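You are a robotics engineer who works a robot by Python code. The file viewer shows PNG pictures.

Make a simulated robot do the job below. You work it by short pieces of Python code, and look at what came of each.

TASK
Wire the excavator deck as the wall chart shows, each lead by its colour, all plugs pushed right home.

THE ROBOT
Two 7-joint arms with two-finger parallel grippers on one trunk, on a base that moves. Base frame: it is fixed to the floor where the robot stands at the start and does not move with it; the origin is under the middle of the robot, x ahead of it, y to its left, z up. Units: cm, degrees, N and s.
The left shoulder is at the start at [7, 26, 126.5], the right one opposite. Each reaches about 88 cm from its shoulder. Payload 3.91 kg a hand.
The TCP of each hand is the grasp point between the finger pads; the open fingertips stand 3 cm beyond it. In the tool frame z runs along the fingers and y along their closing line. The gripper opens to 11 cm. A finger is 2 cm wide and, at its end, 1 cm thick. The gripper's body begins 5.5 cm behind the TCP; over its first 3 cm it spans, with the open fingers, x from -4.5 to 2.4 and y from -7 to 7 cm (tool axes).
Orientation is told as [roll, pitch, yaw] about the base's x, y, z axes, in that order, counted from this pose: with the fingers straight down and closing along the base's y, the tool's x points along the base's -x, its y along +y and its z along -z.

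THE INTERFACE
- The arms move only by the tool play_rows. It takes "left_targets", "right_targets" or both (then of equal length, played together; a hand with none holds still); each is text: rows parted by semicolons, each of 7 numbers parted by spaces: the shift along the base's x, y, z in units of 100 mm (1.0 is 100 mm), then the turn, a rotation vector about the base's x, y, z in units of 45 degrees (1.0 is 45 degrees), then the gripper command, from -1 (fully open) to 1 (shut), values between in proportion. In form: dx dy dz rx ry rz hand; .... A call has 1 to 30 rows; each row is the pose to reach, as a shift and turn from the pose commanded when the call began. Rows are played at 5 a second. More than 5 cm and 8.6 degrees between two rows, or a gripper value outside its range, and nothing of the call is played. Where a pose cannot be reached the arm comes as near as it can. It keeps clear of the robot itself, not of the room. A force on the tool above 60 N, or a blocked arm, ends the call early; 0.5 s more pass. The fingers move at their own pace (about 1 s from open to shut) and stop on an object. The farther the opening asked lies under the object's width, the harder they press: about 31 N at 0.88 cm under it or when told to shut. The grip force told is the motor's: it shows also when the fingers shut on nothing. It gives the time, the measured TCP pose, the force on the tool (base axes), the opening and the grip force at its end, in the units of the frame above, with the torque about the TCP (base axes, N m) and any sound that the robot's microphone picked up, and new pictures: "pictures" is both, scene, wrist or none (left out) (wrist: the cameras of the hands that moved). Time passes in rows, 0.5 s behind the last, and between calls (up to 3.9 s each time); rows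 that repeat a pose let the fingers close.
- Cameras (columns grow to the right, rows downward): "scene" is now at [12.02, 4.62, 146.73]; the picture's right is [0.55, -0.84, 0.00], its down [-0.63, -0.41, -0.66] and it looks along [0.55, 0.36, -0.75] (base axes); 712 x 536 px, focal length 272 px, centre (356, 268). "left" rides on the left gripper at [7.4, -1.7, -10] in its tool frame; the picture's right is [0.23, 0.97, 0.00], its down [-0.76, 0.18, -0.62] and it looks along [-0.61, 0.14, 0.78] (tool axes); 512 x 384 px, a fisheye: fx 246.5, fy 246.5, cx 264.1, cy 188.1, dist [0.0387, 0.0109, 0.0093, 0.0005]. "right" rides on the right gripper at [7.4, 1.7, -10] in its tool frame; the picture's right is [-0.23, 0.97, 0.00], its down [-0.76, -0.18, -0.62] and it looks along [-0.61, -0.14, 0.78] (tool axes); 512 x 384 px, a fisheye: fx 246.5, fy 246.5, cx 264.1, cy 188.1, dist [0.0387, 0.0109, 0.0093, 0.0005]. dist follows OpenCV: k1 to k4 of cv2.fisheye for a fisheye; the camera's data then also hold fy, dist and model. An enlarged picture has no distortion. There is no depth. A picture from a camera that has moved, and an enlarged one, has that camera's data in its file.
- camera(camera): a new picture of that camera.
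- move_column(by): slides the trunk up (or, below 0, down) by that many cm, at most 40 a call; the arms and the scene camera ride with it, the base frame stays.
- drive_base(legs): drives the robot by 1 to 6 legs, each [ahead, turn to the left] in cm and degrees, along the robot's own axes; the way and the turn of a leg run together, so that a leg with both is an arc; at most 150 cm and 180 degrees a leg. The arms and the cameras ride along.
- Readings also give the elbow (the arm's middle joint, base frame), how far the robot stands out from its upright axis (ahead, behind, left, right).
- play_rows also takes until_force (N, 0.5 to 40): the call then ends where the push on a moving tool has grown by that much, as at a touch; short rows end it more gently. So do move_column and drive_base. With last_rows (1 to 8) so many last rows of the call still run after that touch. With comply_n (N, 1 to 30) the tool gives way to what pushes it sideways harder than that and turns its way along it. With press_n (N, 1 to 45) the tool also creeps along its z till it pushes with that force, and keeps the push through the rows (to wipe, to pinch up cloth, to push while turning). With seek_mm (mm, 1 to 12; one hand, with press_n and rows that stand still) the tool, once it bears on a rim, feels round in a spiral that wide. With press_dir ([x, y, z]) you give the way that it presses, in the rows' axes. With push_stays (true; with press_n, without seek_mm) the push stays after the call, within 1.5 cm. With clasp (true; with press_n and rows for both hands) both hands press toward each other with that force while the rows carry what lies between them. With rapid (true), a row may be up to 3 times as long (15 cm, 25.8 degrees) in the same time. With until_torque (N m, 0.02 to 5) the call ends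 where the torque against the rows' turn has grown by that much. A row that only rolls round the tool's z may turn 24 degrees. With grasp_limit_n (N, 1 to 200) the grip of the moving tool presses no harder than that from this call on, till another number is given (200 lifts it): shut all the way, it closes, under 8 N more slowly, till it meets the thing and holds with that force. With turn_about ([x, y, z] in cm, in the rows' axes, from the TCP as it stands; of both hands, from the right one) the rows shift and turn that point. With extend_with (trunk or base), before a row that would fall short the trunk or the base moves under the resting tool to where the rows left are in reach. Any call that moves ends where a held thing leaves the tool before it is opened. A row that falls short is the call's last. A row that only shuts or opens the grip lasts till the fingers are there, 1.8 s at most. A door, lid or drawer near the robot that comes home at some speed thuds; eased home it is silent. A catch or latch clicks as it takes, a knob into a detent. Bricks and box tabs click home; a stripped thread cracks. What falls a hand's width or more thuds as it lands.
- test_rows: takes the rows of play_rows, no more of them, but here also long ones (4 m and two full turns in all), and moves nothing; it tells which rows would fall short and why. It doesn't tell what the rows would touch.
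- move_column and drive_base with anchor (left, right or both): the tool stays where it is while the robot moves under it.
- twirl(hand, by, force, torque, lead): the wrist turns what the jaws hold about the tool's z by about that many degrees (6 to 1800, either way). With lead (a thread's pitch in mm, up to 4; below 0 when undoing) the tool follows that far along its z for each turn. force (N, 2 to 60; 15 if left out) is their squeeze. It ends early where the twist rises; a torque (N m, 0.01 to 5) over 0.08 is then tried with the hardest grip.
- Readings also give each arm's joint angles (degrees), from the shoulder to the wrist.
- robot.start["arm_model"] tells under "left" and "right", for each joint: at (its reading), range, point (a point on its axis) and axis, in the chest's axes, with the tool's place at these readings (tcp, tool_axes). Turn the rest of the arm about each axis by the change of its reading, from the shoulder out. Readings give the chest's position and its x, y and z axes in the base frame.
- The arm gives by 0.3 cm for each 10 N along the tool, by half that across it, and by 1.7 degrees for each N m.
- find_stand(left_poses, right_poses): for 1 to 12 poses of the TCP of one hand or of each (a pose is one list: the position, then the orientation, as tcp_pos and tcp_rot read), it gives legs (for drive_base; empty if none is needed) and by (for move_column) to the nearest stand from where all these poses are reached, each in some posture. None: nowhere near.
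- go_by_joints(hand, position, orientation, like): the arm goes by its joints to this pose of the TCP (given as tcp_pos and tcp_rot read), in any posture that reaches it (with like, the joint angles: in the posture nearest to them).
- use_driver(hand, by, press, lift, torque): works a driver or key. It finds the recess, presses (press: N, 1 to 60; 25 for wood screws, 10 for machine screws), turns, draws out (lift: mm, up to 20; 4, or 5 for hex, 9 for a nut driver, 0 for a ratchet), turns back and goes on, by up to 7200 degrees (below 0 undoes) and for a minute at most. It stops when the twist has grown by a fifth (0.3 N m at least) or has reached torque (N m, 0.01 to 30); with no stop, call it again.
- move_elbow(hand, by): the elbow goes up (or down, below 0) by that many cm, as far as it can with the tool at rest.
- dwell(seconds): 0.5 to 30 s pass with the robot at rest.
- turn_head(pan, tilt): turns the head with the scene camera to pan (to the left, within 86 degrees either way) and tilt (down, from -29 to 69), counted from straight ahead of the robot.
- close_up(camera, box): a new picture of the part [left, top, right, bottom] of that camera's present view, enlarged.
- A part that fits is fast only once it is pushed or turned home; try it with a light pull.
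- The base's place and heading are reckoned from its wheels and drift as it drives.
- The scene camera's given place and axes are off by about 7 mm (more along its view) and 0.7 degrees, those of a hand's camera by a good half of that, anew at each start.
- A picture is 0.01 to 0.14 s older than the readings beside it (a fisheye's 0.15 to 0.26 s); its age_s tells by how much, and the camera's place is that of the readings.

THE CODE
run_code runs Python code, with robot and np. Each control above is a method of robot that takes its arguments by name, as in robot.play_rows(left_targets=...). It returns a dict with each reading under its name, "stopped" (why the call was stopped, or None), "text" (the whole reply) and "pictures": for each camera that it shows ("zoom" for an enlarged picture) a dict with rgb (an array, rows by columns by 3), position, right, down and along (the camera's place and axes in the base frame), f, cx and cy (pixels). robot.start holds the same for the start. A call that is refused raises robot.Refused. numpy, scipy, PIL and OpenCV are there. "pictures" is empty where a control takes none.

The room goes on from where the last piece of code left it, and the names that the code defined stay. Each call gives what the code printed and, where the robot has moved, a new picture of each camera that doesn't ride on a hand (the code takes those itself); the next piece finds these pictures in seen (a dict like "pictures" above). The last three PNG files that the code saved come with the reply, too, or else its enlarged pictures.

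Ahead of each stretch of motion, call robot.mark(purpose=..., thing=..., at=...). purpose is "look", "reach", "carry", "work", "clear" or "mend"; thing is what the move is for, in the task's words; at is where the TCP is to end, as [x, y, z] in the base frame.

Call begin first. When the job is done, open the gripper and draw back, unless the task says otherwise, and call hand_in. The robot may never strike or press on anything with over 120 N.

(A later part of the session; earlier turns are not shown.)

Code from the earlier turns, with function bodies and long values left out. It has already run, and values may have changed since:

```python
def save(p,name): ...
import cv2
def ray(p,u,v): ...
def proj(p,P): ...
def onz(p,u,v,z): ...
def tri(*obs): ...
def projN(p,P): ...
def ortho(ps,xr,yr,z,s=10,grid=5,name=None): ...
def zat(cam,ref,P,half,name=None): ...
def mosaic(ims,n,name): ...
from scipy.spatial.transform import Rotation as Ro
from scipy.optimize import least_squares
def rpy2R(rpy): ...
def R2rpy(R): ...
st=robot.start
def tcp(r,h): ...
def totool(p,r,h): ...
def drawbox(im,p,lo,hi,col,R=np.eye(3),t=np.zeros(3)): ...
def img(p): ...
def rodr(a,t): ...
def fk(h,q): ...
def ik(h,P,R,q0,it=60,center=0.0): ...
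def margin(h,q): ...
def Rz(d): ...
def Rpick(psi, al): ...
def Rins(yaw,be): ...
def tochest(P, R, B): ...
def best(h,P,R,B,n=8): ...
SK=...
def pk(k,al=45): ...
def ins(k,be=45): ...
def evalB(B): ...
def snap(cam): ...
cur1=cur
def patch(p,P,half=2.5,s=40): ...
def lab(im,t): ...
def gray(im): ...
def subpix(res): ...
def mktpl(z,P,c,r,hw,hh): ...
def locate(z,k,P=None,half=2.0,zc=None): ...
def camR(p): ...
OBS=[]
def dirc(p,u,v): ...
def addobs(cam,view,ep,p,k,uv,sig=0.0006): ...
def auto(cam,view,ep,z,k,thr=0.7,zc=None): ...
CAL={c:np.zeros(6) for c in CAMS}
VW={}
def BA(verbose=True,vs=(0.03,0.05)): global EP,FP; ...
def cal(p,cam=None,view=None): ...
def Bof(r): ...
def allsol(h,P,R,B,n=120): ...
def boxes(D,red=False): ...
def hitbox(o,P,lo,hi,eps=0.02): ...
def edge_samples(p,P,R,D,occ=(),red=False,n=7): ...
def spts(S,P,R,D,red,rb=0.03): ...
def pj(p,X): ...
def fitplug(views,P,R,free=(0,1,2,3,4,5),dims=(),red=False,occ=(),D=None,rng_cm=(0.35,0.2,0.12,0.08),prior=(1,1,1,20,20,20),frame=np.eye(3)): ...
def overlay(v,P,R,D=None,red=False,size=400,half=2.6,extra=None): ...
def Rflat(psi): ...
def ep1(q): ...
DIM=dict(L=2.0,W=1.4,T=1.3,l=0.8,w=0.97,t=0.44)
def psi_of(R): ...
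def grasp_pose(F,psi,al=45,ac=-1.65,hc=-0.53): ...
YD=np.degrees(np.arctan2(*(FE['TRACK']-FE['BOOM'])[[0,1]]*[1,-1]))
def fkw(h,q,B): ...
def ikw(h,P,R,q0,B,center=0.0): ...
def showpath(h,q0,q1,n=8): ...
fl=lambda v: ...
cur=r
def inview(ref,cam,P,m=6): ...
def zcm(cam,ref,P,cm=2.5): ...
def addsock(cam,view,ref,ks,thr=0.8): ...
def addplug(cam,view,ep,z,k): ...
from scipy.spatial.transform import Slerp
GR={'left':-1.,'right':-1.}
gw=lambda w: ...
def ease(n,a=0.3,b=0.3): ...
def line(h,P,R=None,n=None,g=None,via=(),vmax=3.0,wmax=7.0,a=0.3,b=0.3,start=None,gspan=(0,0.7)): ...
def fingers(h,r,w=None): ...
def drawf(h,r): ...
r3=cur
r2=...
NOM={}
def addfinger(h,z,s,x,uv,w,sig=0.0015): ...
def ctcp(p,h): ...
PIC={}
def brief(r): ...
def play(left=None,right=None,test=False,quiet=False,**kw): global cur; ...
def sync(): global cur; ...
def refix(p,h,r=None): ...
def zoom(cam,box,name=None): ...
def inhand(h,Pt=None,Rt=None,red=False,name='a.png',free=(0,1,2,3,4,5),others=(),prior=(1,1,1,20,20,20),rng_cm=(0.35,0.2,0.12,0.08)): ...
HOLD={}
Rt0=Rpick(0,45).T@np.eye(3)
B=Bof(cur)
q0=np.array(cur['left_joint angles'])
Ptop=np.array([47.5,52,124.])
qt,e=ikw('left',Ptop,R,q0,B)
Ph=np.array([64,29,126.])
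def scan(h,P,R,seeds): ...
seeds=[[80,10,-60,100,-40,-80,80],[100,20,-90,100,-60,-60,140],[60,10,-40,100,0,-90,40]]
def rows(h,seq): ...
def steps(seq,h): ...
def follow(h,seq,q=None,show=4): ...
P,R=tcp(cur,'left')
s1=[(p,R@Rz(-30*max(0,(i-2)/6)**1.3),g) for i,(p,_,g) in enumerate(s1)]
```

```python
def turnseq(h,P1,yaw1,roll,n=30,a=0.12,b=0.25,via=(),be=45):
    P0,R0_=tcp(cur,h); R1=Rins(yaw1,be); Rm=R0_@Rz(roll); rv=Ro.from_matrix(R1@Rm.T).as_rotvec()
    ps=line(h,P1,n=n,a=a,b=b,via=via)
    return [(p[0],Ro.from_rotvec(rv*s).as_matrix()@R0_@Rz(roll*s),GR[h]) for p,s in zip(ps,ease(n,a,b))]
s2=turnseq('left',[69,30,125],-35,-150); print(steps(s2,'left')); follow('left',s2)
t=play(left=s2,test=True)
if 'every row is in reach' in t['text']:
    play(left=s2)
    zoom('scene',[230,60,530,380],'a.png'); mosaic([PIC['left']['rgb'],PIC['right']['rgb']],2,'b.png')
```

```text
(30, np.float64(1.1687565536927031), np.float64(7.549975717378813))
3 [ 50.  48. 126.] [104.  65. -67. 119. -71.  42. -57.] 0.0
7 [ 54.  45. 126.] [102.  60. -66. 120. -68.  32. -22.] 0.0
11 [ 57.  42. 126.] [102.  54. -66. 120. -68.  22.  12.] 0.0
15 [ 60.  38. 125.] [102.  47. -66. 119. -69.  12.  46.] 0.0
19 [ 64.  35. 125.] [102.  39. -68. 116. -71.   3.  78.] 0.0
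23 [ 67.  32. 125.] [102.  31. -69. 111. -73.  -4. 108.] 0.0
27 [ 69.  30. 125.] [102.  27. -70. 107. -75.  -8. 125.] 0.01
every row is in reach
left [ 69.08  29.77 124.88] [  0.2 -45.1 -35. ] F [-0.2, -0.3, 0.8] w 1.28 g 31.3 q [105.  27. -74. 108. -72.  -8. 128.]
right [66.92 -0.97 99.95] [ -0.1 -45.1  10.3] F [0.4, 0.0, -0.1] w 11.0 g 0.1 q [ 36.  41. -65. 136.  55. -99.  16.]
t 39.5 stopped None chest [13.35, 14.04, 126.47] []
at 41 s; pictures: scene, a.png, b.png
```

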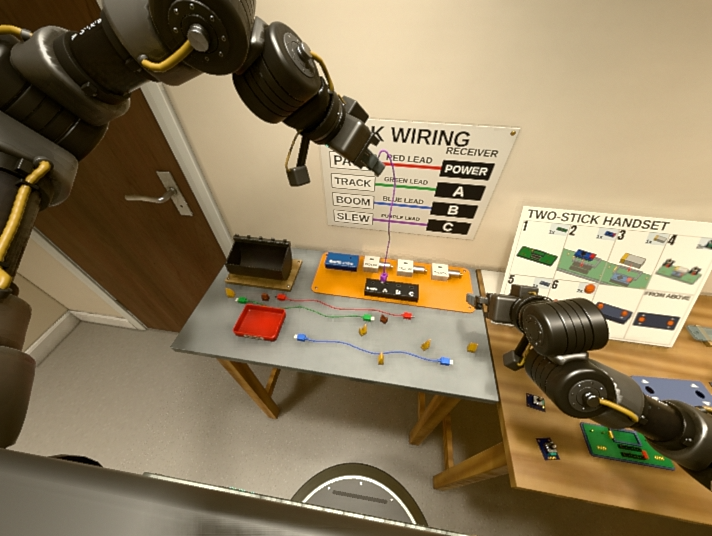

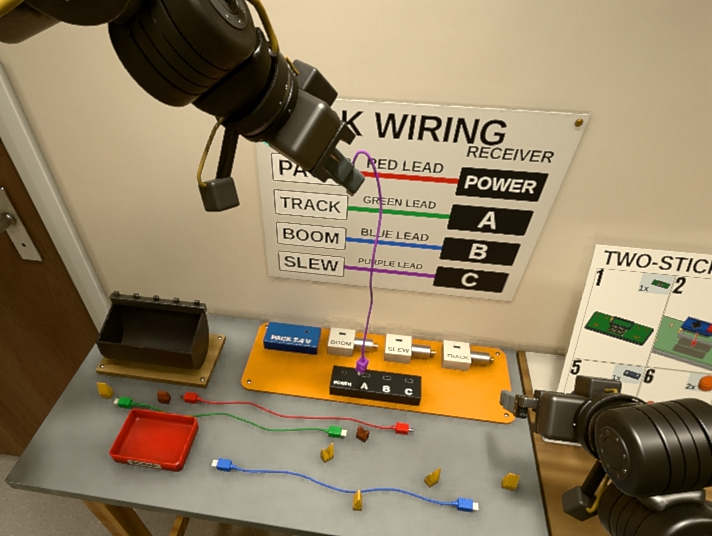

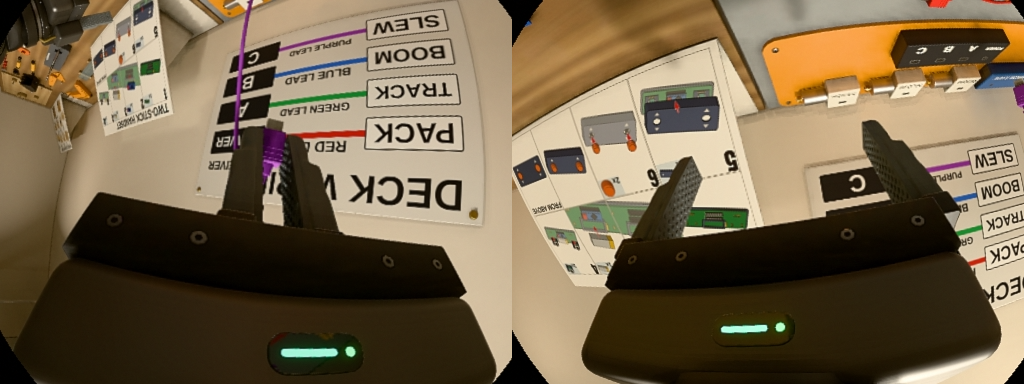

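```python
sync()
zs=zoom('scene',[364,262,404,292],'a.png'); zr=zoom('right',[472,70,512,120],'b.png')
HUE={'p':(140,14),'b':(107,9),'g':(64,16),'r':(3,6)}
def cmask(z,c):
    hsv=cv2.cvtColor(img(z),cv2.COLOR_RGB2HSV).astype(int); h0,dh=HUE[c]
    return ((abs((hsv[...,0]-h0+90)%180-90)<dh)&(hsv[...,1]>110)&(hsv[...,2]>25)).astype(np.uint8)
def blob(z,c):
    m=cmask(z,c); m=cv2.morphologyEx(m,cv2.MORPH_CLOSE,np.ones((5,5))); d=cv2.distanceTransform(m,cv2.DIST_L2,5); v,u=np.nonzero(d>0.75*d.max()); return u.mean(),v.mean()
print(blob(zs,'p'),blob(zr,'p'),tri((cal(zs),*blob(zs,'p')),(cal(zr),*blob(zr,'p'))))
```

```text
(np.float64(347.77865961199296), np.float64(245.5679012345679)) (np.float64(284.37373737373736), np.float64(378.90909090909093)) (array([70.6 , 24.92, 95.49]), [0.3, 0.3])
at 42 s; pictures: a.png, b.png
```

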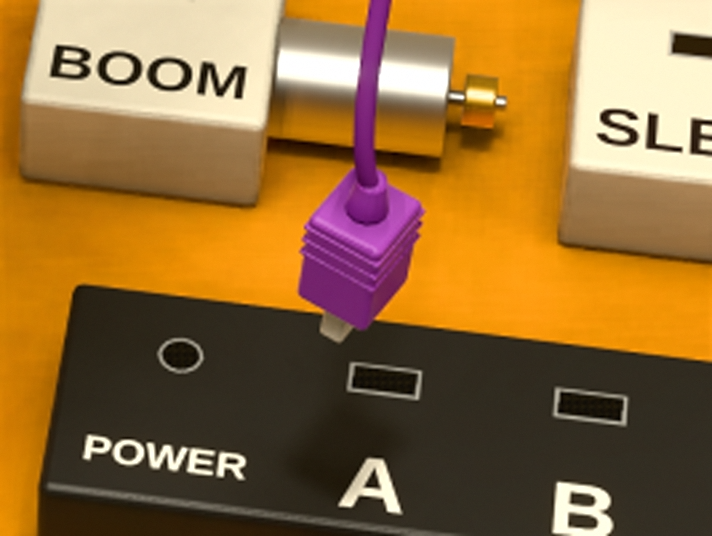

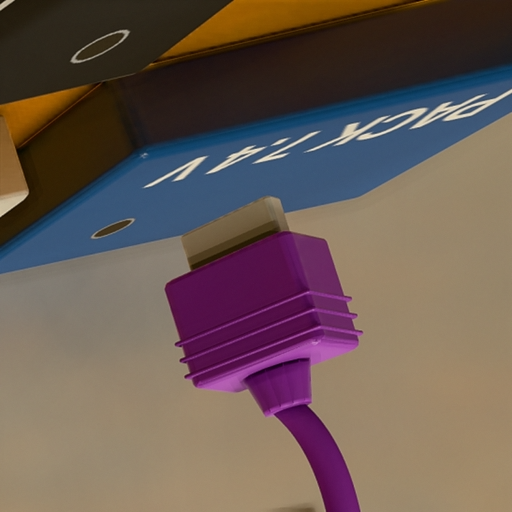

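```python
from scipy.optimize import minimize
def Rdown(yaw): # plug tip down, as in a socket whose slot is square to heading yaw
    return Rins(yaw,45)@Rt0
def coarse(views,c,P,yaws=(0,30,60),R0s=None):
    ms=[]
    for v in views:
        m=cmask(v,c); sc=v['f']/((P-v['position'])@v['along']); k=max(3,int(0.62*sc))
        m=cv2.morphologyEx(m,cv2.MORPH_CLOSE,np.ones((5,5))); m=cv2.morphologyEx(m,cv2.MORPH_OPEN,cv2.getStructuringElement(cv2.MORPH_ELLIPSE,(k,k)))
        ms.append(cv2.resize(m.astype(np.float32),None,fx=.5,fy=.5,interpolation=cv2.INTER_AREA))
    lo,hi=boxes(DIM)[0]; C=np.array([[a,b,d] for a in(lo[0],hi[0]) for b in(lo[1],hi[1]) for d in(lo[2],hi[2])]); C=C+[1,0,0]
    def cost(x,R0_):
        R=Ro.from_rotvec(x[3:]*0.5).as_matrix()@R0_; t=0
        for v,m in zip(views,ms):
            uv=pj(v,P+x[:3]+C@R.T)/2-0.25; im=np.zeros(m.shape,np.uint8); cv2.fillConvexPoly(im,cv2.convexHull(np.round(uv*16).astype(np.int32)),255,cv2.LINE_AA,4); a=im/255.
            t+=1-(a*m).sum()/((a+m-a*m).sum()+1e-6)
        return t
    out=[]
    for R0_ in (R0s or [Rdown(y) for y in yaws]):
        s=minimize(cost,np.zeros(6),args=(R0_,),method='Nelder-Mead',options=dict(initial_simplex=np.vstack([np.zeros(6),0.4*np.eye(6)]),xatol=0.01,fatol=1e-3,maxfev=500))
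        R=Ro.from_rotvec(s.x[3:]*0.5).as_matrix()@R0_; out.append((s.fun,P+s.x[:3]+R[:,0],R))
    out.sort(key=lambda t:t[0]); return out
def desc(P,R):
    y=np.degrees(np.arctan2(-R[1,2],-R[0,2])); return 'P %s axis %s tilt %.1f yaw %.1f'%(P,R[:,0],np.degrees(np.arccos(-R[2,0])),y)
print(desc(np.zeros(3),Rdown(30)))
def hang(c,P0,cams=('scene','right'),R0s=None,name='a.png'):
    vs=[cal(zcm(k,PIC[k],P0,3.5)) for k in cams]
    Pc,e=tri(*[(v,*blob(v,c)) for v in vs]); print('blob',Pc,e)
    o=coarse(vs,c,Pc,R0s=R0s); _,P,R=o[0]; res=[]
    for Rr in (R,R@Ro.from_euler('x',90,degrees=True).as_matrix()):
        a=fitplug(vs,P,Rr,red=c=='r',rng_cm=(0.25,0.15,0.1)); print(round(o[0][0],3),desc(a[0],a[1]),round(a[4],3)); res.append(a[:2])
    mosaic([overlay(v,*a,red=c=='r',size=400) for a in res for v in vs],len(vs),name); return res
res=hang('p',np.array([70.6,24.9,95.5]))
```

```text
P [0. 0. 0.] axis [-0.  0. -1.] tilt 0.0 yaw 30.0
blob [70.67 24.95 95.36] [0.27, 0.27]
1.057 P [70.72 24.88 94.13] axis [ 0.31 -0.05 -0.95] tilt 18.1 yaw 70.7 0.022
1.057 P [70.61 24.94 94.21] axis [ 0.28  0.03 -0.96] tilt 16.2 yaw -21.1 0.012
at 42 s; pictures: a.png
```

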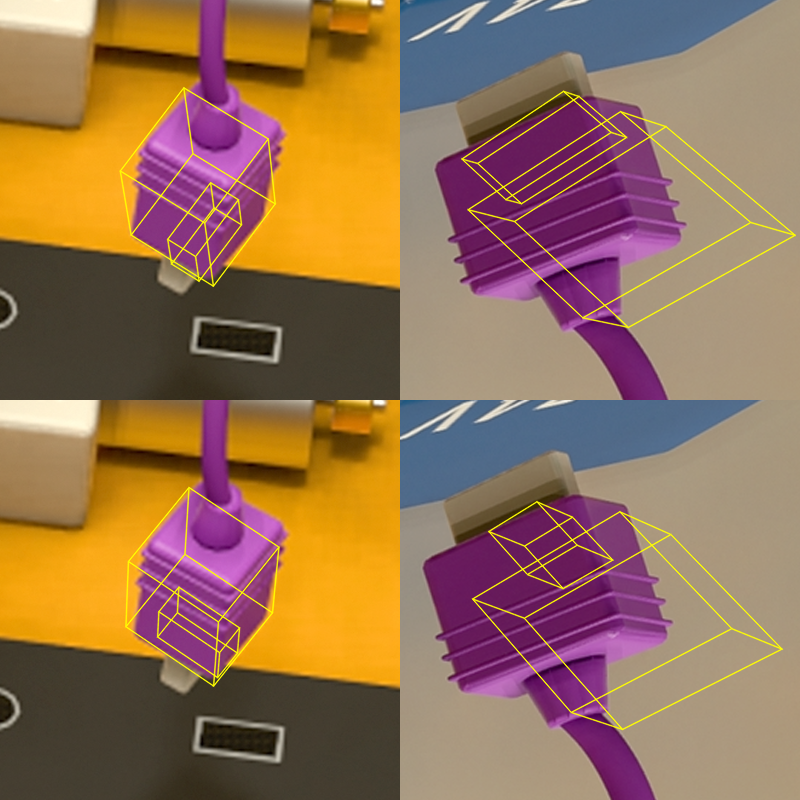

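```python
rd={'L0':st,'L1':cur1,'L2':r2,'L3':r3,'R1':cur1,'R2':r2}
for o in OBS:
    if o['view'] in rd and not o.get('fused'):
        P,R=tcp(rd[o['view']],o['cam']); h=o['cam']
        Rc=o['R']@NOM[h][1].T; Pc=o['pos']-Rc@NOM[h][0]
        Pf=0.65*P+0.35*Pc; Rf=Ro.from_matrix([R,Rc]).mean().as_matrix(); o['pos']=Pf+Rf@NOM[h][0]; o['R']=Rf@NOM[h][1]; o['fused']=True
ims=addsock('scene','S4',PIC['scene'],('PACK','BOOM','SLEW','TRACK','POWER','B','C'))+addsock('right','R4',PIC['right'],('BOOM','SLEW','TRACK','POWER','A','B','C'))
BA(vs=(0.09,0.1))
def align(v,uv,P):
    o,d=ray(v,*uv); v=dict(v); w=P-o; v['position']=o+(w-d*(w@d)); return v
def hang(c,P0,cams=('scene','right'),R0s=None,name='a.png',wts=None):
    vs=[cal(zcm(k,PIC[k],P0,3.5)) for k in cams]; bl=[blob(v,c) for v in vs]
    Pc,e=tri(*[(v,*b) for v,b in zip(vs,bl)]); print('blob',Pc,e)
    if 'right' in cams:
        i=cams.index('right'); o,d=ray(vs[i],*bl[i]); Pc=o+d*((Pc-o)@d)
    vs=[align(v,b,Pc) for v,b in zip(vs,bl)]
    o=coarse(vs,c,Pc,R0s=R0s); _,P,R=o[0]; res=[]
    for Rr in (R,R@Ro.from_euler('x',90,degrees=True).as_matrix()):
        a=fitplug(vs,P,Rr,red=c=='r',rng_cm=(0.25,0.15,0.1)); print(round(o[0][0],3),desc(a[0],a[1]),round(a[4],3)); res.append(a[:2])
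    mosaic([overlay(v,*a,red=c=='r',size=400) for a in res for v in vs],len(vs),name); return res
res=hang('p',np.array([70.6,24.9,95.5]))
```

```text
S4 PACK 0.93 [81.15 37.62 87.01] | S4 BOOM 1.0 [82.71 31.29 87.06] | S4 SLEW 1.0 [84.44 21.25 87.06] | S4 TRACK 1.0 [86.17 11.2  87.06] | S4 POWER 0.96 [74.1  28.41 87.  ] | S4 B 0.97 [75.33 21.31 87.  ] | S4 C 0.97 [75.94 17.76 87.  ] | R4 BOOM 0.99 [82.69 31.27 87.06] | R4 SLEW 1.0 [84.4  21.24 87.06] | R4 TRACK 0.99 [86.11 11.21 87.06] | R4 POWER 0.9 [74.05 28.36 87.  ] | R4 A 0.89 [74.66 24.83 87.  ] | R4 B 0.92 [75.27 21.3  87.  ] | R4 C 0.93 [75.87 17.76 87.  ] | 
cost 18.160608238317227
left [-0.44  0.31  0.44 -0.14  0.03 -0.17] [0.03 0.05 0.07 0.11 0.11 0.08]
right [-0.02  0.16 -0.64 -0.11  0.07 -0.34] [0.04 0.06 0.07 0.14 0.12 0.08]
scene [ 0.39  0.35  0.33  0.38 -0.04 -0.23] [0.17 0.19 0.12 0.15 0.13 0.1 ]
FP [-0.02  0.06 -0.02] EP [ 0.43 -0.47 -0.29]
A [74.59 24.87 86.97] [0.07 0.05 0.09]
B [75.2  21.33 86.98] [0.07 0.05 0.09]
BOOM [82.62 31.31 87.  ] [0.09 0.06 0.1 ]
C [75.81 17.78 86.98] [0.08 0.05 0.09]
PACK [81.04 37.64 86.97] [0.09 0.06 0.1 ]
POWER [73.98 28.42 86.97] [0.07 0.05 0.09]
SLEW [84.34 21.27 87.  ] [0.09 0.06 0.1 ]
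TRACK [86.06 11.21 87.  ] [0.11 0.06 0.1 ]
bL [52.91 41.71 84.53] [0.07 0.06 0.1 ]
bR [58.61  5.16 84.57] [0.09 0.08 0.16]
gL [57.79 62.33 84.5 ] [0.09 0.09 0.14]
gR [64.03 25.86 84.55] [0.07 0.05 0.1 ]
pL [44.8  65.01 84.47] [0.08 0.1  0.14]
pR [51.11 28.54 84.53] [0.06 0.05 0.1 ]
rL [62.2  52.54 84.53] [0.08 0.07 0.12]
rR [68.05 15.98 84.56] [0.08 0.06 0.1 ]
mrad rms 0.10864555395874581 []
finger [2.25 1.62 1.74 1.02 1.05 2.04 1.13 4.2  0.47 0.69]
views {'L0': (np.float64(0.02), np.float64(0.03)), 'L1': (np.float64(0.08), np.float64(0.11)), 'L2': (np.float64(0.11), np.float64(0.07)), 'L3': (np.float64(0.03), np.float64(0.01)), 'R1': (np.float64(0.02), np.float64(0.04)), 'R2': (np.float64(0.05), np.float64(0.01)), 'R4': (np.float64(0.03), np.float64(0.03)), 'S0': (np.float64(0.01), np.float64(0.02)), 'S2': (np.float64(0.0), np.float64(0.02)), 'S3': (np.float64(0.01), np.float64(0.01)), 'S4': (np.float64(0.0), np.float64(0.01))}
blob [70.55 24.96 95.36] [0.28, 0.28]
1.032 P [71.5  25.24 93.97] axis [ 0.24  0.22 -0.94] tilt 19.4 yaw 85.4 0.024
1.032 P [71.14 24.8  94.24] axis [ 0.26  0.02 -0.97] tilt 15.0 yaw -19.1 0.012
at 42 s; pictures: a.png
```

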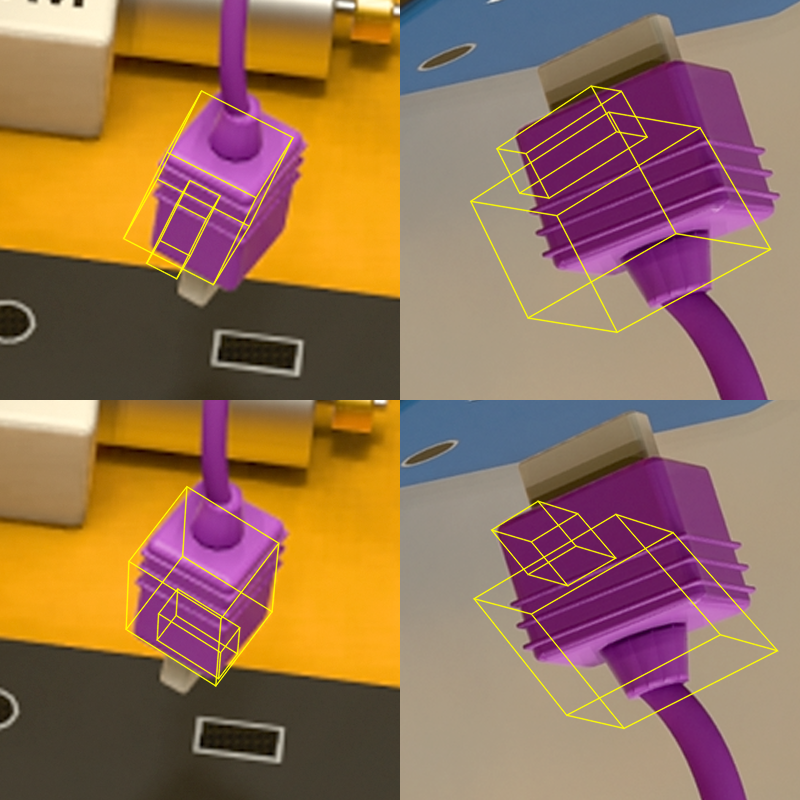

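```python
hs=cv2.cvtColor(img(zr),cv2.COLOR_RGB2HSV); print(hs[280,230],hs[280,315],hs[80,350],hs[190,350]); hs=cv2.cvtColor(img(zs),cv2.COLOR_RGB2HSV); print(hs[290,340],hs[230,365],hs[290,385])
HUE['p']=(152,14)
res=hang('p',np.array([70.6,24.9,95.5]))
```

```text
[155 206  84] [155 160 105] [ 8 91 42] [106 122 123]
[153 178 116] [149 155 178] [162 173 112]
blob [70.89 25.   94.51] [0.05, 0.05]
0.254 P [70.88 25.09 93.48] axis [ 0.03  0.1  -0.99] tilt 6.0 yaw -13.2 0.023
0.254 P [70.87 25.05 93.45] axis [ 0.01  0.04 -1.  ] tilt 2.6 yaw -106.4 0.005
at 42 s; pictures: a.png
```

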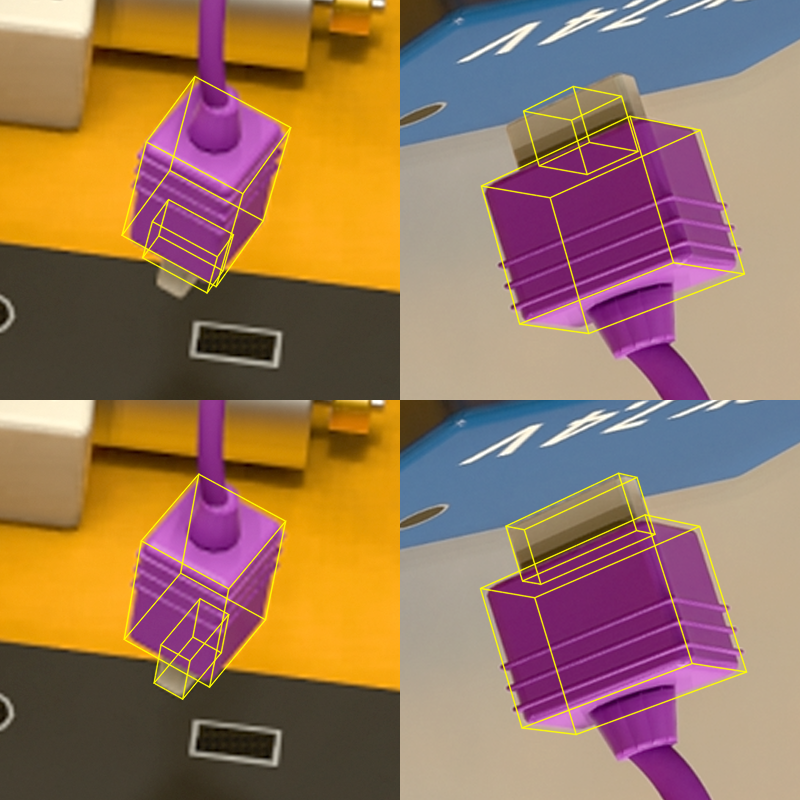

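```python
FT=np.array([0.81,0,3.57])
def catchpose(P,R,yawpref):
    y=np.degrees(np.arctan2(-R[1,2],-R[0,2]))
    if abs((y-yawpref+180)%360-180)>90: R=R@Ro.from_euler('x',180,degrees=True).as_matrix()
    Rt=R@Rt0.T; return P-Rt@FT,Rt,R
Ph,Rh=res[1]; Pc,Rc,Rh=catchpose(Ph,Rh,30); print(Pc,R2rpy(Rc))
pre=Pc-3.0*Rc[:,2]
s=line('right',pre,Rc,g=gw(4.0),via=[Pc-9*Rc[:,2]+[0,-2,-2]],vmax=2.6,wmax=6.5); print(steps(s,'right')); follow('right',s)
t=play(right=s,test=True)
if 'every row is in reach' in t['text']:
    robot.mark(purpose='reach',thing='purple lead, second plug',at=fl(Pc))
    play(right=s)
    res=hang('p',Ph+[0,0,1],R0s=[Rh]); save(PIC['right'],'b.png')
```

```text
[70.3  23.04 96.45] [  0.38 -47.59  73.31]
(14, np.float64(2.3232293027514404), np.float64(6.465473391186956))
3 [ 67.   3. 101.] [  34.   32.  -60.  134.   70. -100.  -12.] 0.01
7 [ 68.  13. 101.] [  30.    7.  -37.  122.   82. -110.  -69.] 0.0
11 [69. 20. 99.] [  29.  -17.  -12.  104.   68. -114. -102.] 0.0
right hand would fall short: row 5, 6, 7, 8, 9, 10, 11, 12, 13, 14 (row 5: the arm would meet the robot's body; short by 0.7 cm and 2.0 degrees; another posture of the arm reaches the last pose; with extend_with the robot looks for a place from which the rows are in reach)
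at 42 s; pictures: scene
```

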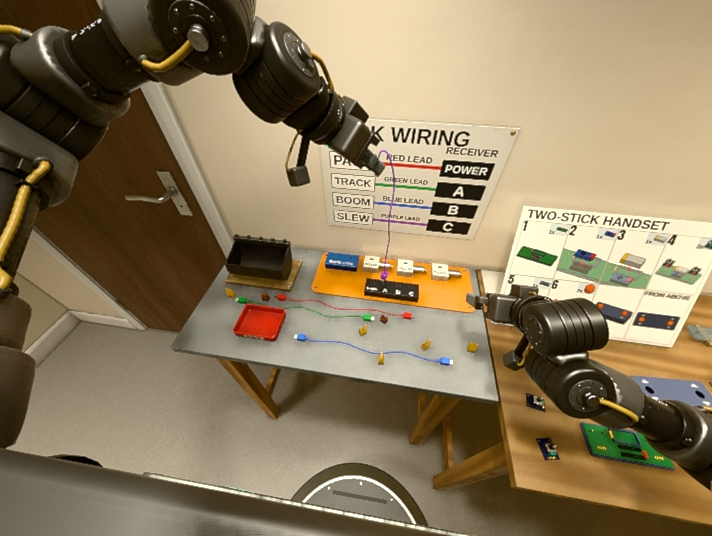

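```python
B=Bof(cur)
for q in allsol('right',pre,Rc,B,60): print(q.round(0),fkw('right',q,B)[2][3].round(0))
print()
def planq(h,q1,n,a=0.3,b=0.3,g=None):
    q0=np.array(cur[h+'_joint angles']); B=Bof(cur); P0,R0_=tcp(cur,h); p0,r0,_=fkw(h,q0,B); g0=GR[h]; g=g0 if g is None else g
    out=[]
    for s in ease(n,a,b):
        p,r,_=fkw(h,q0+(np.array(q1)-q0)*s,B); out.append((p+(P0-p0)*(1-s),r,g0+(g-g0)*s))
    return out
q1,e=ikw('right',Pc-6*Rc[:,2],Rc,[70,10,-85,95,-50,-20,130],B); print(q1,e)
showpath('right',cur['right_joint angles'],q1)
for via,n1 in(([[73,5,97]],6),([[74,3,96]],6),([[72,8,96]],6)):
    s=line('right',pre,Rc,g=gw(4.0),via=via,n=20); R0_=tcp(cur,'right')[1]; sl=Slerp([0,1],Ro.from_matrix([R0_,Rc]))
    w=np.r_[np.zeros(n1),ease(20-n1)]; s=[(p,sl(min(x,1)).as_matrix(),g) for (p,_,g),x in zip(s,w)]
    print(via,steps(s,'right')); follow('right',s); play(right=s,test=True)
```

```text
[ 106.   18. -143.  105.    6.  -11.  106.] [ 62. -13. 134.]
[  97.   26. -125.  105.  -11.  -11.   99.] [ 62. -18. 129.]
[  83.   31. -100.  105.  -29.  -14.   90.] [ 61. -21. 122.]
[ 63.  30. -68. 103. -52. -20.  80.] [ 59. -20. 112.]
[ 51.  23. -46. 101. -68. -26.  73.] [ 56. -17. 106.]
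[ 45.  17. -32.  99. -80. -32.  69.] [ 54. -14. 103.]
[  29.  -21.   -7.  102.   62. -113. -105.] [42.  7. 97.]

[ 76.52  35.33 -86.19 108.55 -40.79 -15.    88.11] 0.00011796191343489186
[ 67.  -1. 100.] z [ 0.7  0.1 -0.7] x [-0.7 -0.1 -0.7] elbow [ 48. -29. 103.] wrist [ 54.  -3. 113.]
[ 71.   3. 104.] z [ 0.8  0.2 -0.5] x [-0.5 -0.2 -0.9] elbow [ 50. -28. 104.] wrist [ 55.  -1. 114.]
[ 73.   8. 107.] z [ 0.9  0.3 -0.3] x [-0.3 -0.2 -0.9] elbow [ 52. -27. 106.] wrist [ 56.   2. 114.]
[ 74.  13. 108.] z [ 0.8  0.5 -0.3] x [-0.1 -0.3 -1. ] elbow [ 54. -26. 108.] wrist [ 58.   4. 113.]
[ 73.  18. 108.] z [ 0.7  0.6 -0.2] x [-0.  -0.3 -0.9] elbow [ 56. -26. 111.] wrist [ 59.   5. 113.]
[ 72.  20. 106.] z [ 0.6  0.8 -0.3] x [-0.  -0.4 -0.9] elbow [ 58. -25. 113.] wrist [ 61.   6. 113.]
[ 70.  21. 103.] z [ 0.4  0.8 -0.5] x [-0.1 -0.5 -0.9] elbow [ 59. -24. 116.] wrist [ 63.   6. 113.]
[ 69.  19. 101.] z [ 0.2  0.7 -0.7] x [-0.2 -0.6 -0.7] elbow [ 60. -23. 119.] wrist [ 65.   5. 113.]
[[73, 5, 97]] (20, np.float64(1.9961766078951708), np.float64(6.465473391186956))
3 [69.  1. 99.] [ 36.  37. -63. 131.  59. -98.  10.] 0.0
7 [73.  5. 97.] [ 31.  21. -51. 118.  69. -93. -16.] 0.02
11 [73. 11. 97.] [ 23. -11. -15. 112.  65. -92. -73.] 0.0
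15 [71. 18. 98.] [  26.  -21.   -6.  107.   58. -105.  -94.] 0.0
19 [70. 21. 98.] [  29.  -22.   -6.  102.   60. -112. -104.] 0.0
right hand would fall short: row 18, 19, 20 (row 18: the arm would meet the robot's body; short by 0.4 cm and 2.0 degrees; another posture of the arm reaches the last pose; with extend_with the robot looks for a place from which the rows are in reach)
[[74, 3, 96]] (20, np.float64(2.3218060830078127), np.float64(6.465473391186956))
3 [69. -0. 99.] [ 34.  36. -62. 130.  63. -97.   5.] 0.0
7 [74.  4. 96.] [ 27.  14. -39. 114.  76. -90. -37.] 0.0
11 [74. 10. 96.] [ 23. -17.  -5. 110.  61. -90. -80.] 0.0
15 [71. 18. 98.] [  26.  -22.   -4.  106.   57. -105.  -95.] 0.0
19 [70. 21. 98.] [  29.  -22.   -6.  102.   60. -112. -104.] 0.0
right hand would fall short: row 12, 13, 14, 15, 16, 18, 19, 20 (row 12: the arm would meet the robot's body; short by 1.7 cm and 6.0 degrees; another posture of the arm reaches the last pose; with extend_with the robot looks for a place from which the rows are in reach)
[[72, 8, 96]] (20, np.float64(1.811619423773983), np.float64(6.465473391186956))
3 [68.  1. 99.] [ 36.  37. -65. 132.  56. -98.  14.] 0.0
7 [71.  6. 96.] [ 32.  24. -57. 120.  63. -93.  -4.] 0.01
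11 [72. 12. 96.] [ 20. -13. -15. 113.  60. -90. -69.] 0.0
15 [70. 19. 98.] [  25.  -21.   -7.  107.   59. -105.  -94.] 0.0
19 [70. 21. 98.] [  29.  -22.   -6.  102.   60. -112. -104.] 0.0
right hand would fall short: row 15, 16, 17, 18, 19, 20 (row 15: the arm would meet the robot's body; short by 1.7 cm and 6.0 degrees; another posture of the arm reaches the last pose; with extend_with the robot looks for a place from which the rows are in reach)
at 42 s; pictures: scene
```

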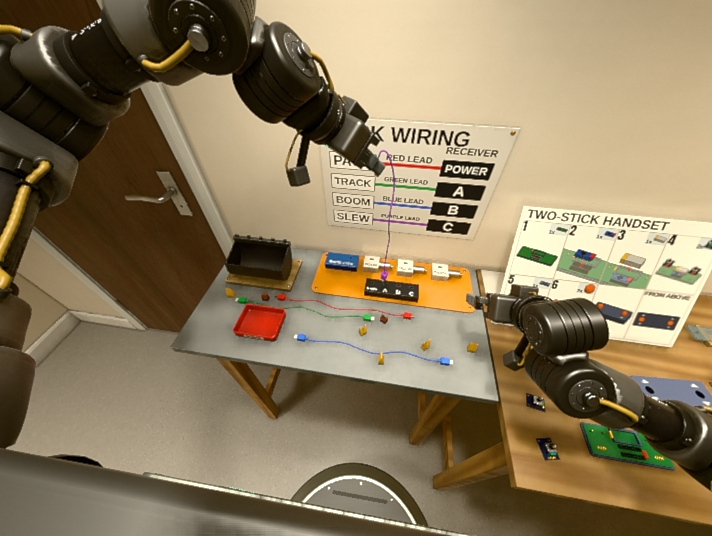

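```python
q1,e=ikw('right',Pc-9*Rc[:,2]+[0,-1,-1],Rc,[70,35,-80,110,-45,-15,88],B); print(q1,e)
s=planq('right',q1,18,a=0.25,b=0.15,g=gw(4.0)); s+=line('right',pre,Rc,start=s[-1],n=6,a=0.1,b=0.5)
print(steps(s,'right')); follow('right',s,show=3)
print('clear of cable',min(min(np.linalg.norm((p+R@[x,y*(5.5*(1-g)/2+1),3]-Ph)[:2]) for x in(-1,1) for y in(-1,1)) for p,R,g in s[:18]))
t=play(right=s,test=True)
if 'every row is in reach' in t['text']:
    robot.mark(purpose='reach',thing='purple lead, second plug',at=fl(Pc))
    play(right=s)
    res=hang('p',Ph+[0,0,1],R0s=[Rh]); save(PIC['right'],'b.png')
```

```text
[ 72.85  39.86 -78.71 112.5  -46.27 -14.54  87.22] 0.0013407632478734267
(24, np.float64(3.0794816514721903), np.float64(7.095146792065905))
2 [ 69.   1. 102.] [ 39.  41. -67. 135.  49. -93.  22.] 0.01
5 [ 73.   6. 107.] [ 46.  40. -71. 130.  36. -77.  29.] 0.0
8 [ 74.  13. 109.] [ 52.  40. -69. 125.   7. -59.  49.] 0.01
11 [ 72.  18. 108.] [ 60.  40. -72. 120. -15. -42.  64.] 0.0
14 [ 70.  18. 104.] [ 68.  40. -76. 115. -35. -24.  79.] 0.0
17 [ 68.  16. 102.] [ 72.  40. -78. 112. -47. -15.  87.] 0.01
20 [ 69.  19. 100.] [ 71.  34. -79. 107. -45. -16.  85.] 0.0
23 [70. 21. 98.] [ 70.  31. -80. 104. -44. -17.  83.] 0.0
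clear of cable 2.5700643436617288
every row is in reach
left [ 69.06  29.88 124.82] [ -0.4 -44.8 -34.6] F [0.1, -1.2, 0.7] w 1.27 g 31.3 q [104.  27. -74. 107. -72.  -8. 128.]
right [69.86 20.75 98.57] [  0.5 -47.8  73.1] F [-0.3, 0.4, -0.6] w 4.01 g 0.1 q [ 74.  32. -86. 104. -39. -16.  85.]
t 47.1 stopped None chest [13.49, 14.12, 126.75] []
blob [71.33 25.13 94.51] [0.04, 0.04]
0.251 P [71.25 25.12 93.49] axis [ 0.03  0.06 -1.  ] tilt 3.7 yaw 75.5 0.008
0.251 P [71.34 25.34 93.53] axis [ 0.07  0.21 -0.98] tilt 12.8 yaw -11.1 0.014
at 47 s; pictures: scene, a.png, b.png
```

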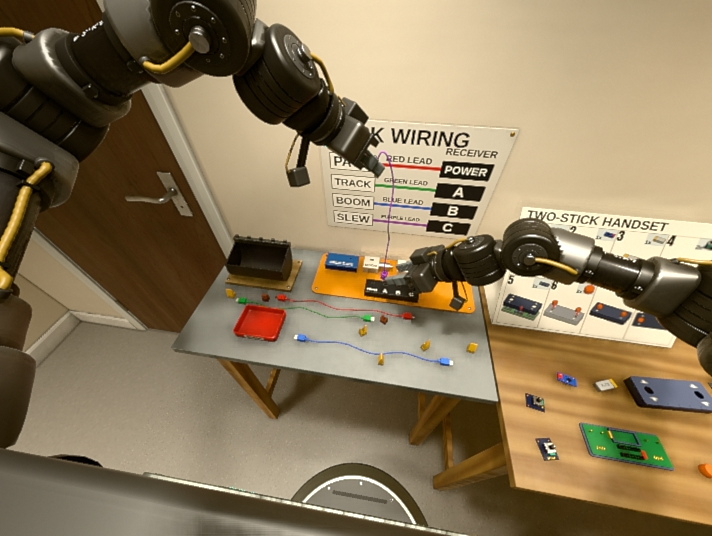

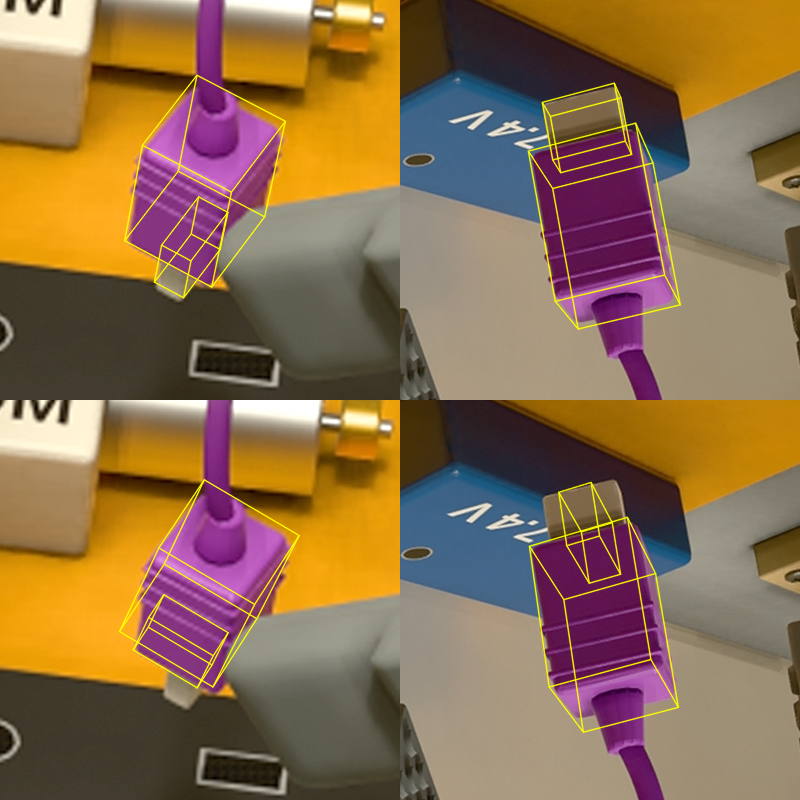

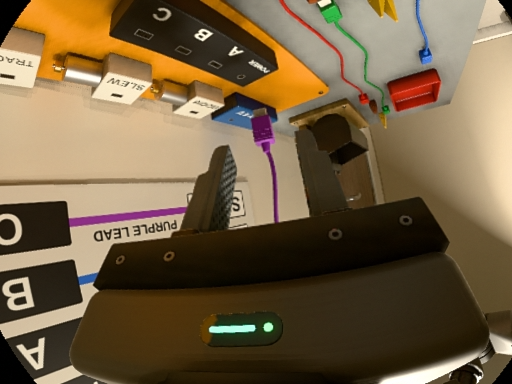

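```python
ims=addsock('right','R5',PIC['right'],SK); BA(False,vs=(0.09,0.1)); print(CAL,VW['R5'])
res=hang('p',Ph+[0.3,0,1],R0s=[Rh]); Ph,Rh=res[0]
Pc,Rc,Rh=catchpose(Ph,Rh,60); print(Pc,R2rpy(Rc))
robot.mark(purpose='reach',thing='purple lead, second plug',at=fl(Pc))
s=line('right',Pc,Rc,n=5,g=gw(2.6),gspan=(0.5,1)); s+=[(Pc,Rc,gw(2.6)),(Pc,Rc,1.0),(Pc,Rc,1.0)]
play(right=s)
HOLD['right']=inhand('right',FT,Rt0,others=('scene',),free=(0,1,2,4))
```

```text
R5 PACK 0.91 [81.13 37.98 86.97] | R5 BOOM 1.0 [82.67 31.56 87.  ] | R5 SLEW 1.0 [84.34 21.46 87.  ] | R5 POWER 0.92 [74.02 28.67 86.97] | R5 A 0.89 [74.63 25.11 86.97] | R5 B 0.89 [75.22 21.55 86.98] | R5 C 0.88 [75.82 17.99 86.98] | {'left': array([-0.46,  0.34,  0.4 , -0.12,  0.07, -0.16]), 'right': array([-0.01,  0.21, -0.69, -0.02,  0.06, -0.36]), 'scene': array([ 0.38,  0.27,  0.3 ,  0.33, -0.06, -0.21])} [-0.02 -0.02 -0.1   0.05 -0.   -0.05]
blob [71.35 25.17 94.49] [0.03, 0.03]
0.25 P [71.33 25.3  93.4 ] axis [ 0.04  0.13 -0.99] tilt 7.7 yaw 76.1 0.01
0.25 P [71.36 25.37 93.51] axis [ 0.07  0.21 -0.98] tilt 12.7 yaw -11.4 0.013
[70.74 23.03 96.21] [ -0.65 -52.72  76.54]
left [ 69.05  29.88 124.82] [ -0.4 -44.8 -34.6] F [-0.6, 0.3, 0.7] w 1.27 g 30.9 q [104.  27. -74. 107. -72.  -8. 128.]
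right [70.65 23.22 96.14] [ -1.  -52.5  76.9] F [-0.2, -0.4, 0.4] w 1.3 g 30.8 q [ 69.  30. -86.  98. -31. -13.  75.]
t 49.2 stopped None chest [13.49, 14.13, 126.75] []
right plug in tool [ 0.7  -0.09  3.86] axis [0.85 0.   0.53] alpha 32.2 wide [-0. -1. -0.] d [  0.12   0.09  -0.28   0.   -12.8    0.  ] e 0.006
at 49 s; pictures: scene, a.png
```

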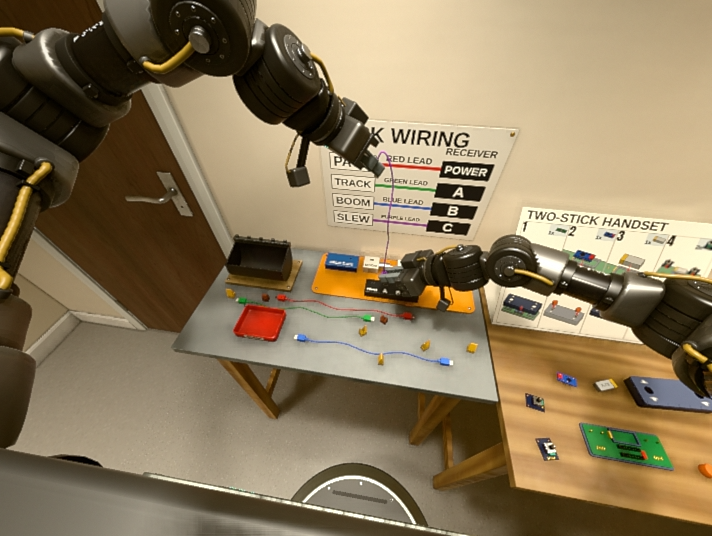

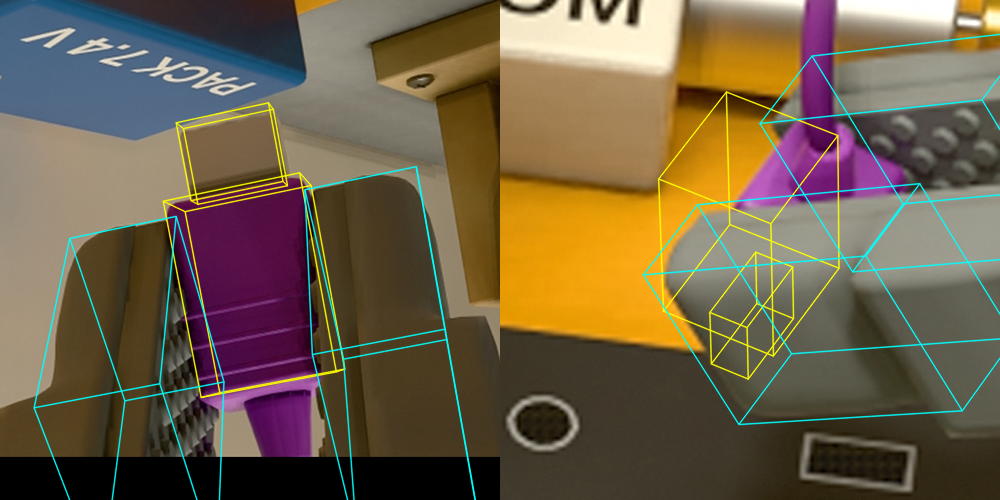

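```python
def Ral(al): return Rpick(0,al).T
def bright(im,g=0.55): return (255*(im/255.)**g).astype(np.uint8)
ZH={}
ims=[]
for h,Pt,al in(('left',HOLD['left'][0],45),('right',np.array([0.75,-0.05,3.8]),40.5)):
    P,R=tcp(cur,h); Rw=R@Ral(al); Pw=P+R@Pt
    z=cal(zcm(h,PIC[h],Pw-0.9*Rw[:,0],2.2)); ZH[h]=totool(z,cur,h)
    ims.append(cv2.resize(bright(img(z)),None,fx=1.6,fy=1.6,interpolation=cv2.INTER_CUBIC))
mosaic(ims,2,'a.png')
```

```text
at 49 s; pictures: a.png
```

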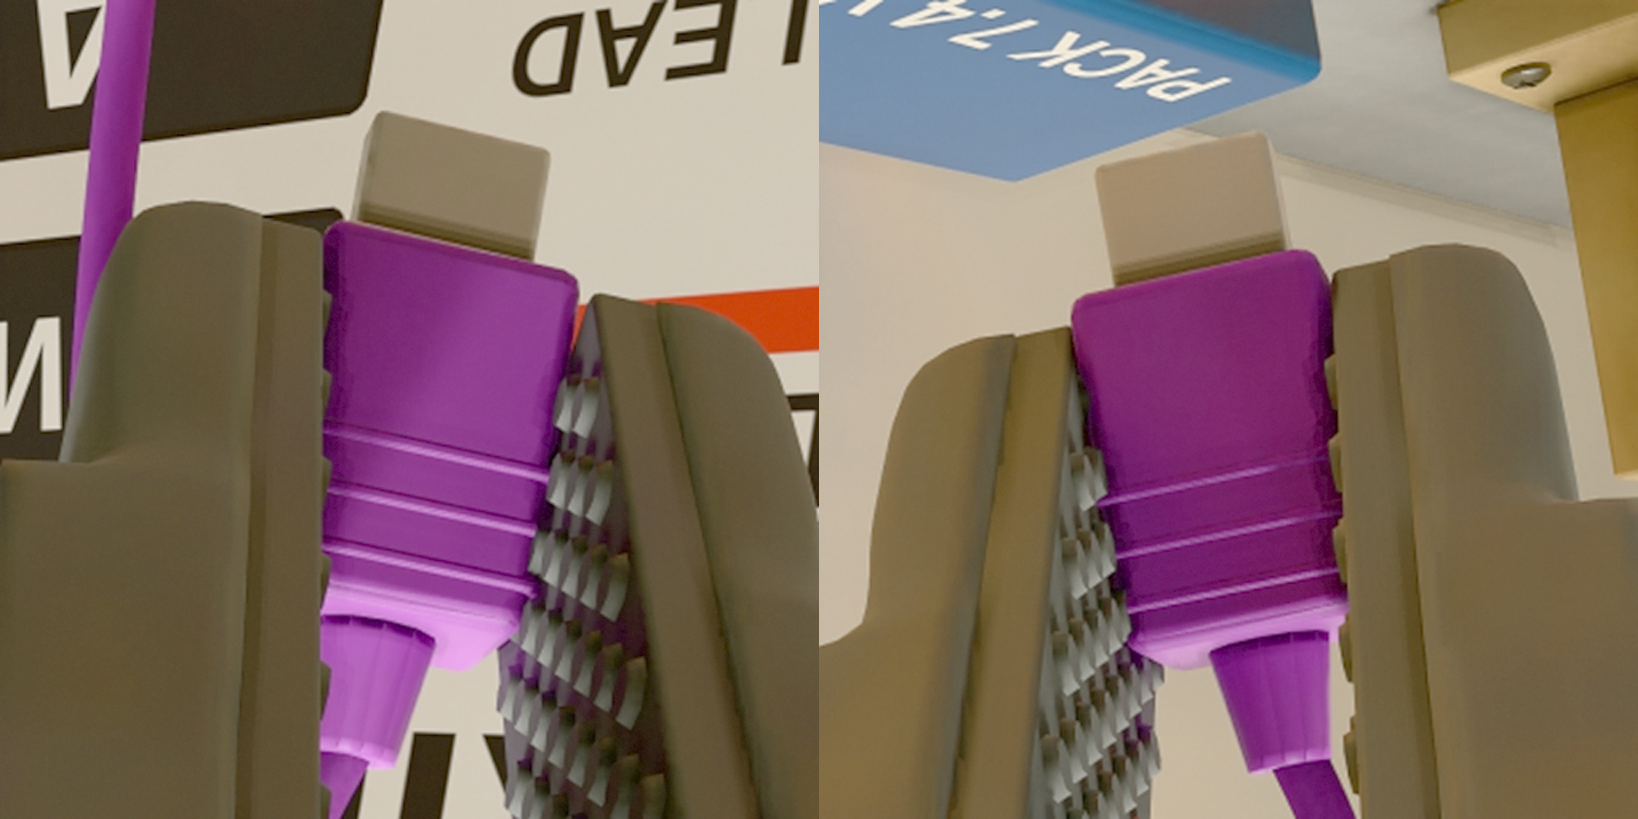

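```python
def phi(q,u,v):
    o,d=ray(q,u,v); return np.degrees(np.arctan2(d[2],-d[0]))
def phiP(q,X): d=X-q['position']; return np.degrees(np.arctan2(d[...,2],-d[...,0]))
def unroll(q,y0=0.0):
    ph=np.radians(np.arange(74,56,-0.02)); ys=np.arange(-0.9,0.9,0.005)+y0; o=q['position']; D=15.0
    X=np.stack([o[0]-D*np.cos(ph)[:,None]+0*ys,ys[None]+0*ph[:,None],o[2]+D*np.sin(ph)[:,None]+0*ys],-1)
    u,v=projN(q,X); im=cv2.remap(bright(img(q)),u.astype(np.float32),v.astype(np.float32),cv2.INTER_CUBIC)
    for a in range(57,74): r=int(round((74-a)/0.02)); cv2.line(im,(0,r),(12,r),(255,255,0),1); cv2.putText(im,str(a),(14,r+4),0,0.4,(255,255,0),1)
    return im
for h in ZH: print(ZH[h]['position'],phiP(ZH[h],HOLD['left'][0]))
mosaic([unroll(ZH[h]) for h in ZH],2,'a.png')
```

```text
[ 6.8  -2.03 -9.9 ] 65.39015997823726
[  7.66   1.75 -10.67] 63.749763370444555
at 49 s; pictures: a.png
```

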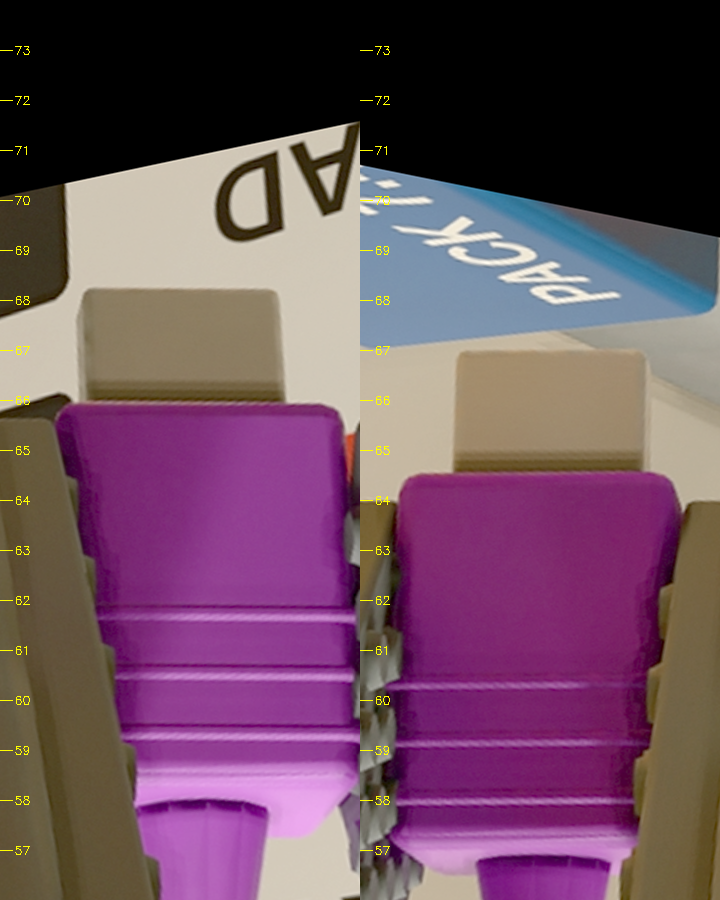

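```python
LM=np.array([[0.8,0.21],[0,0.6],[-1.2,0.68],[-1.5,0.68],[-1.8,0.68],[-2,0.33],[-2,-0.6]])
def lmphi(q,x,LM):
    R=Ral(x[2]); X=np.array([x[0],0,x[1]])+LM[:,:1]*R[:,0]+LM[:,1:]*R[:,2]; return phiP(q,X)
def lmfit(q,rows_,LM,al=None,x0=(0.55,3.78,45)):
    ph=74-0.02*np.array(rows_,float); ok=~np.isnan(ph)
    f=lambda x:np.r_[(lmphi(q,x,LM)-ph)[ok]/0.025,[(x[2]-al)/0.05] if al else []]
    s=least_squares(f,x0); return s.x,s.fun,np.sqrt(np.diag(np.linalg.inv(s.jac.T@s.jac)))
rl=[289,404,617,677,736,801,836]; rr=[351,474,685,743,801,855,874]
print(lmfit(ZH['left'],rl,LM),lmfit(ZH['left'],rl,LM,45),lmfit(ZH['right'],rr,LM),sep='\n')
xl=np.array([0.53,3.78,45.])
for it in range(5):
    for i in range(7):
        e=(74-0.02*rl[i])-lmphi(ZH['left'],xl,LM)[i]; LM[i,0]+=np.radians(e)*14.5
    d=LM[1,0]; xl[:2]+=d*Ral(45)[[0,2],0]; LM[:,0]-=d
print(xl,LM.T); print(lmfit(ZH['right'],rr,LM))
```

```text
(array([ 0.41,  3.88, 46.09]), array([-0.58,  2.34, -2.67, -1.26, -1.22,  4.92, -1.54]), array([0.02, 0.04, 0.29]))
(array([ 0.39,  3.93, 45.03]), array([ 0.73,  2.01, -3.77, -2.4 , -2.36,  4.91,  1.17,  0.61]), array([0.02, 0.03, 0.05]))
(array([ 0.7 ,  3.58, 41.68]), array([-0.84,  2.54, -2.46, -1.36, -0.6 ,  3.79, -1.07]), array([0.02, 0.04, 0.32]))
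[ 0.47  3.72 45.  ] [[ 0.8   0.   -1.14 -1.45 -1.75 -1.99 -1.96]
 [ 0.21  0.6   0.68  0.68  0.68  0.33 -0.6 ]]
(array([ 0.79,  3.38, 40.62]), array([-0.26,  0.23,  0.16, -0.13,  0.56, -0.96,  0.4 ]), array([0.02, 0.04, 0.32]))
at 49 s; pictures: none, as the robot has not moved
```

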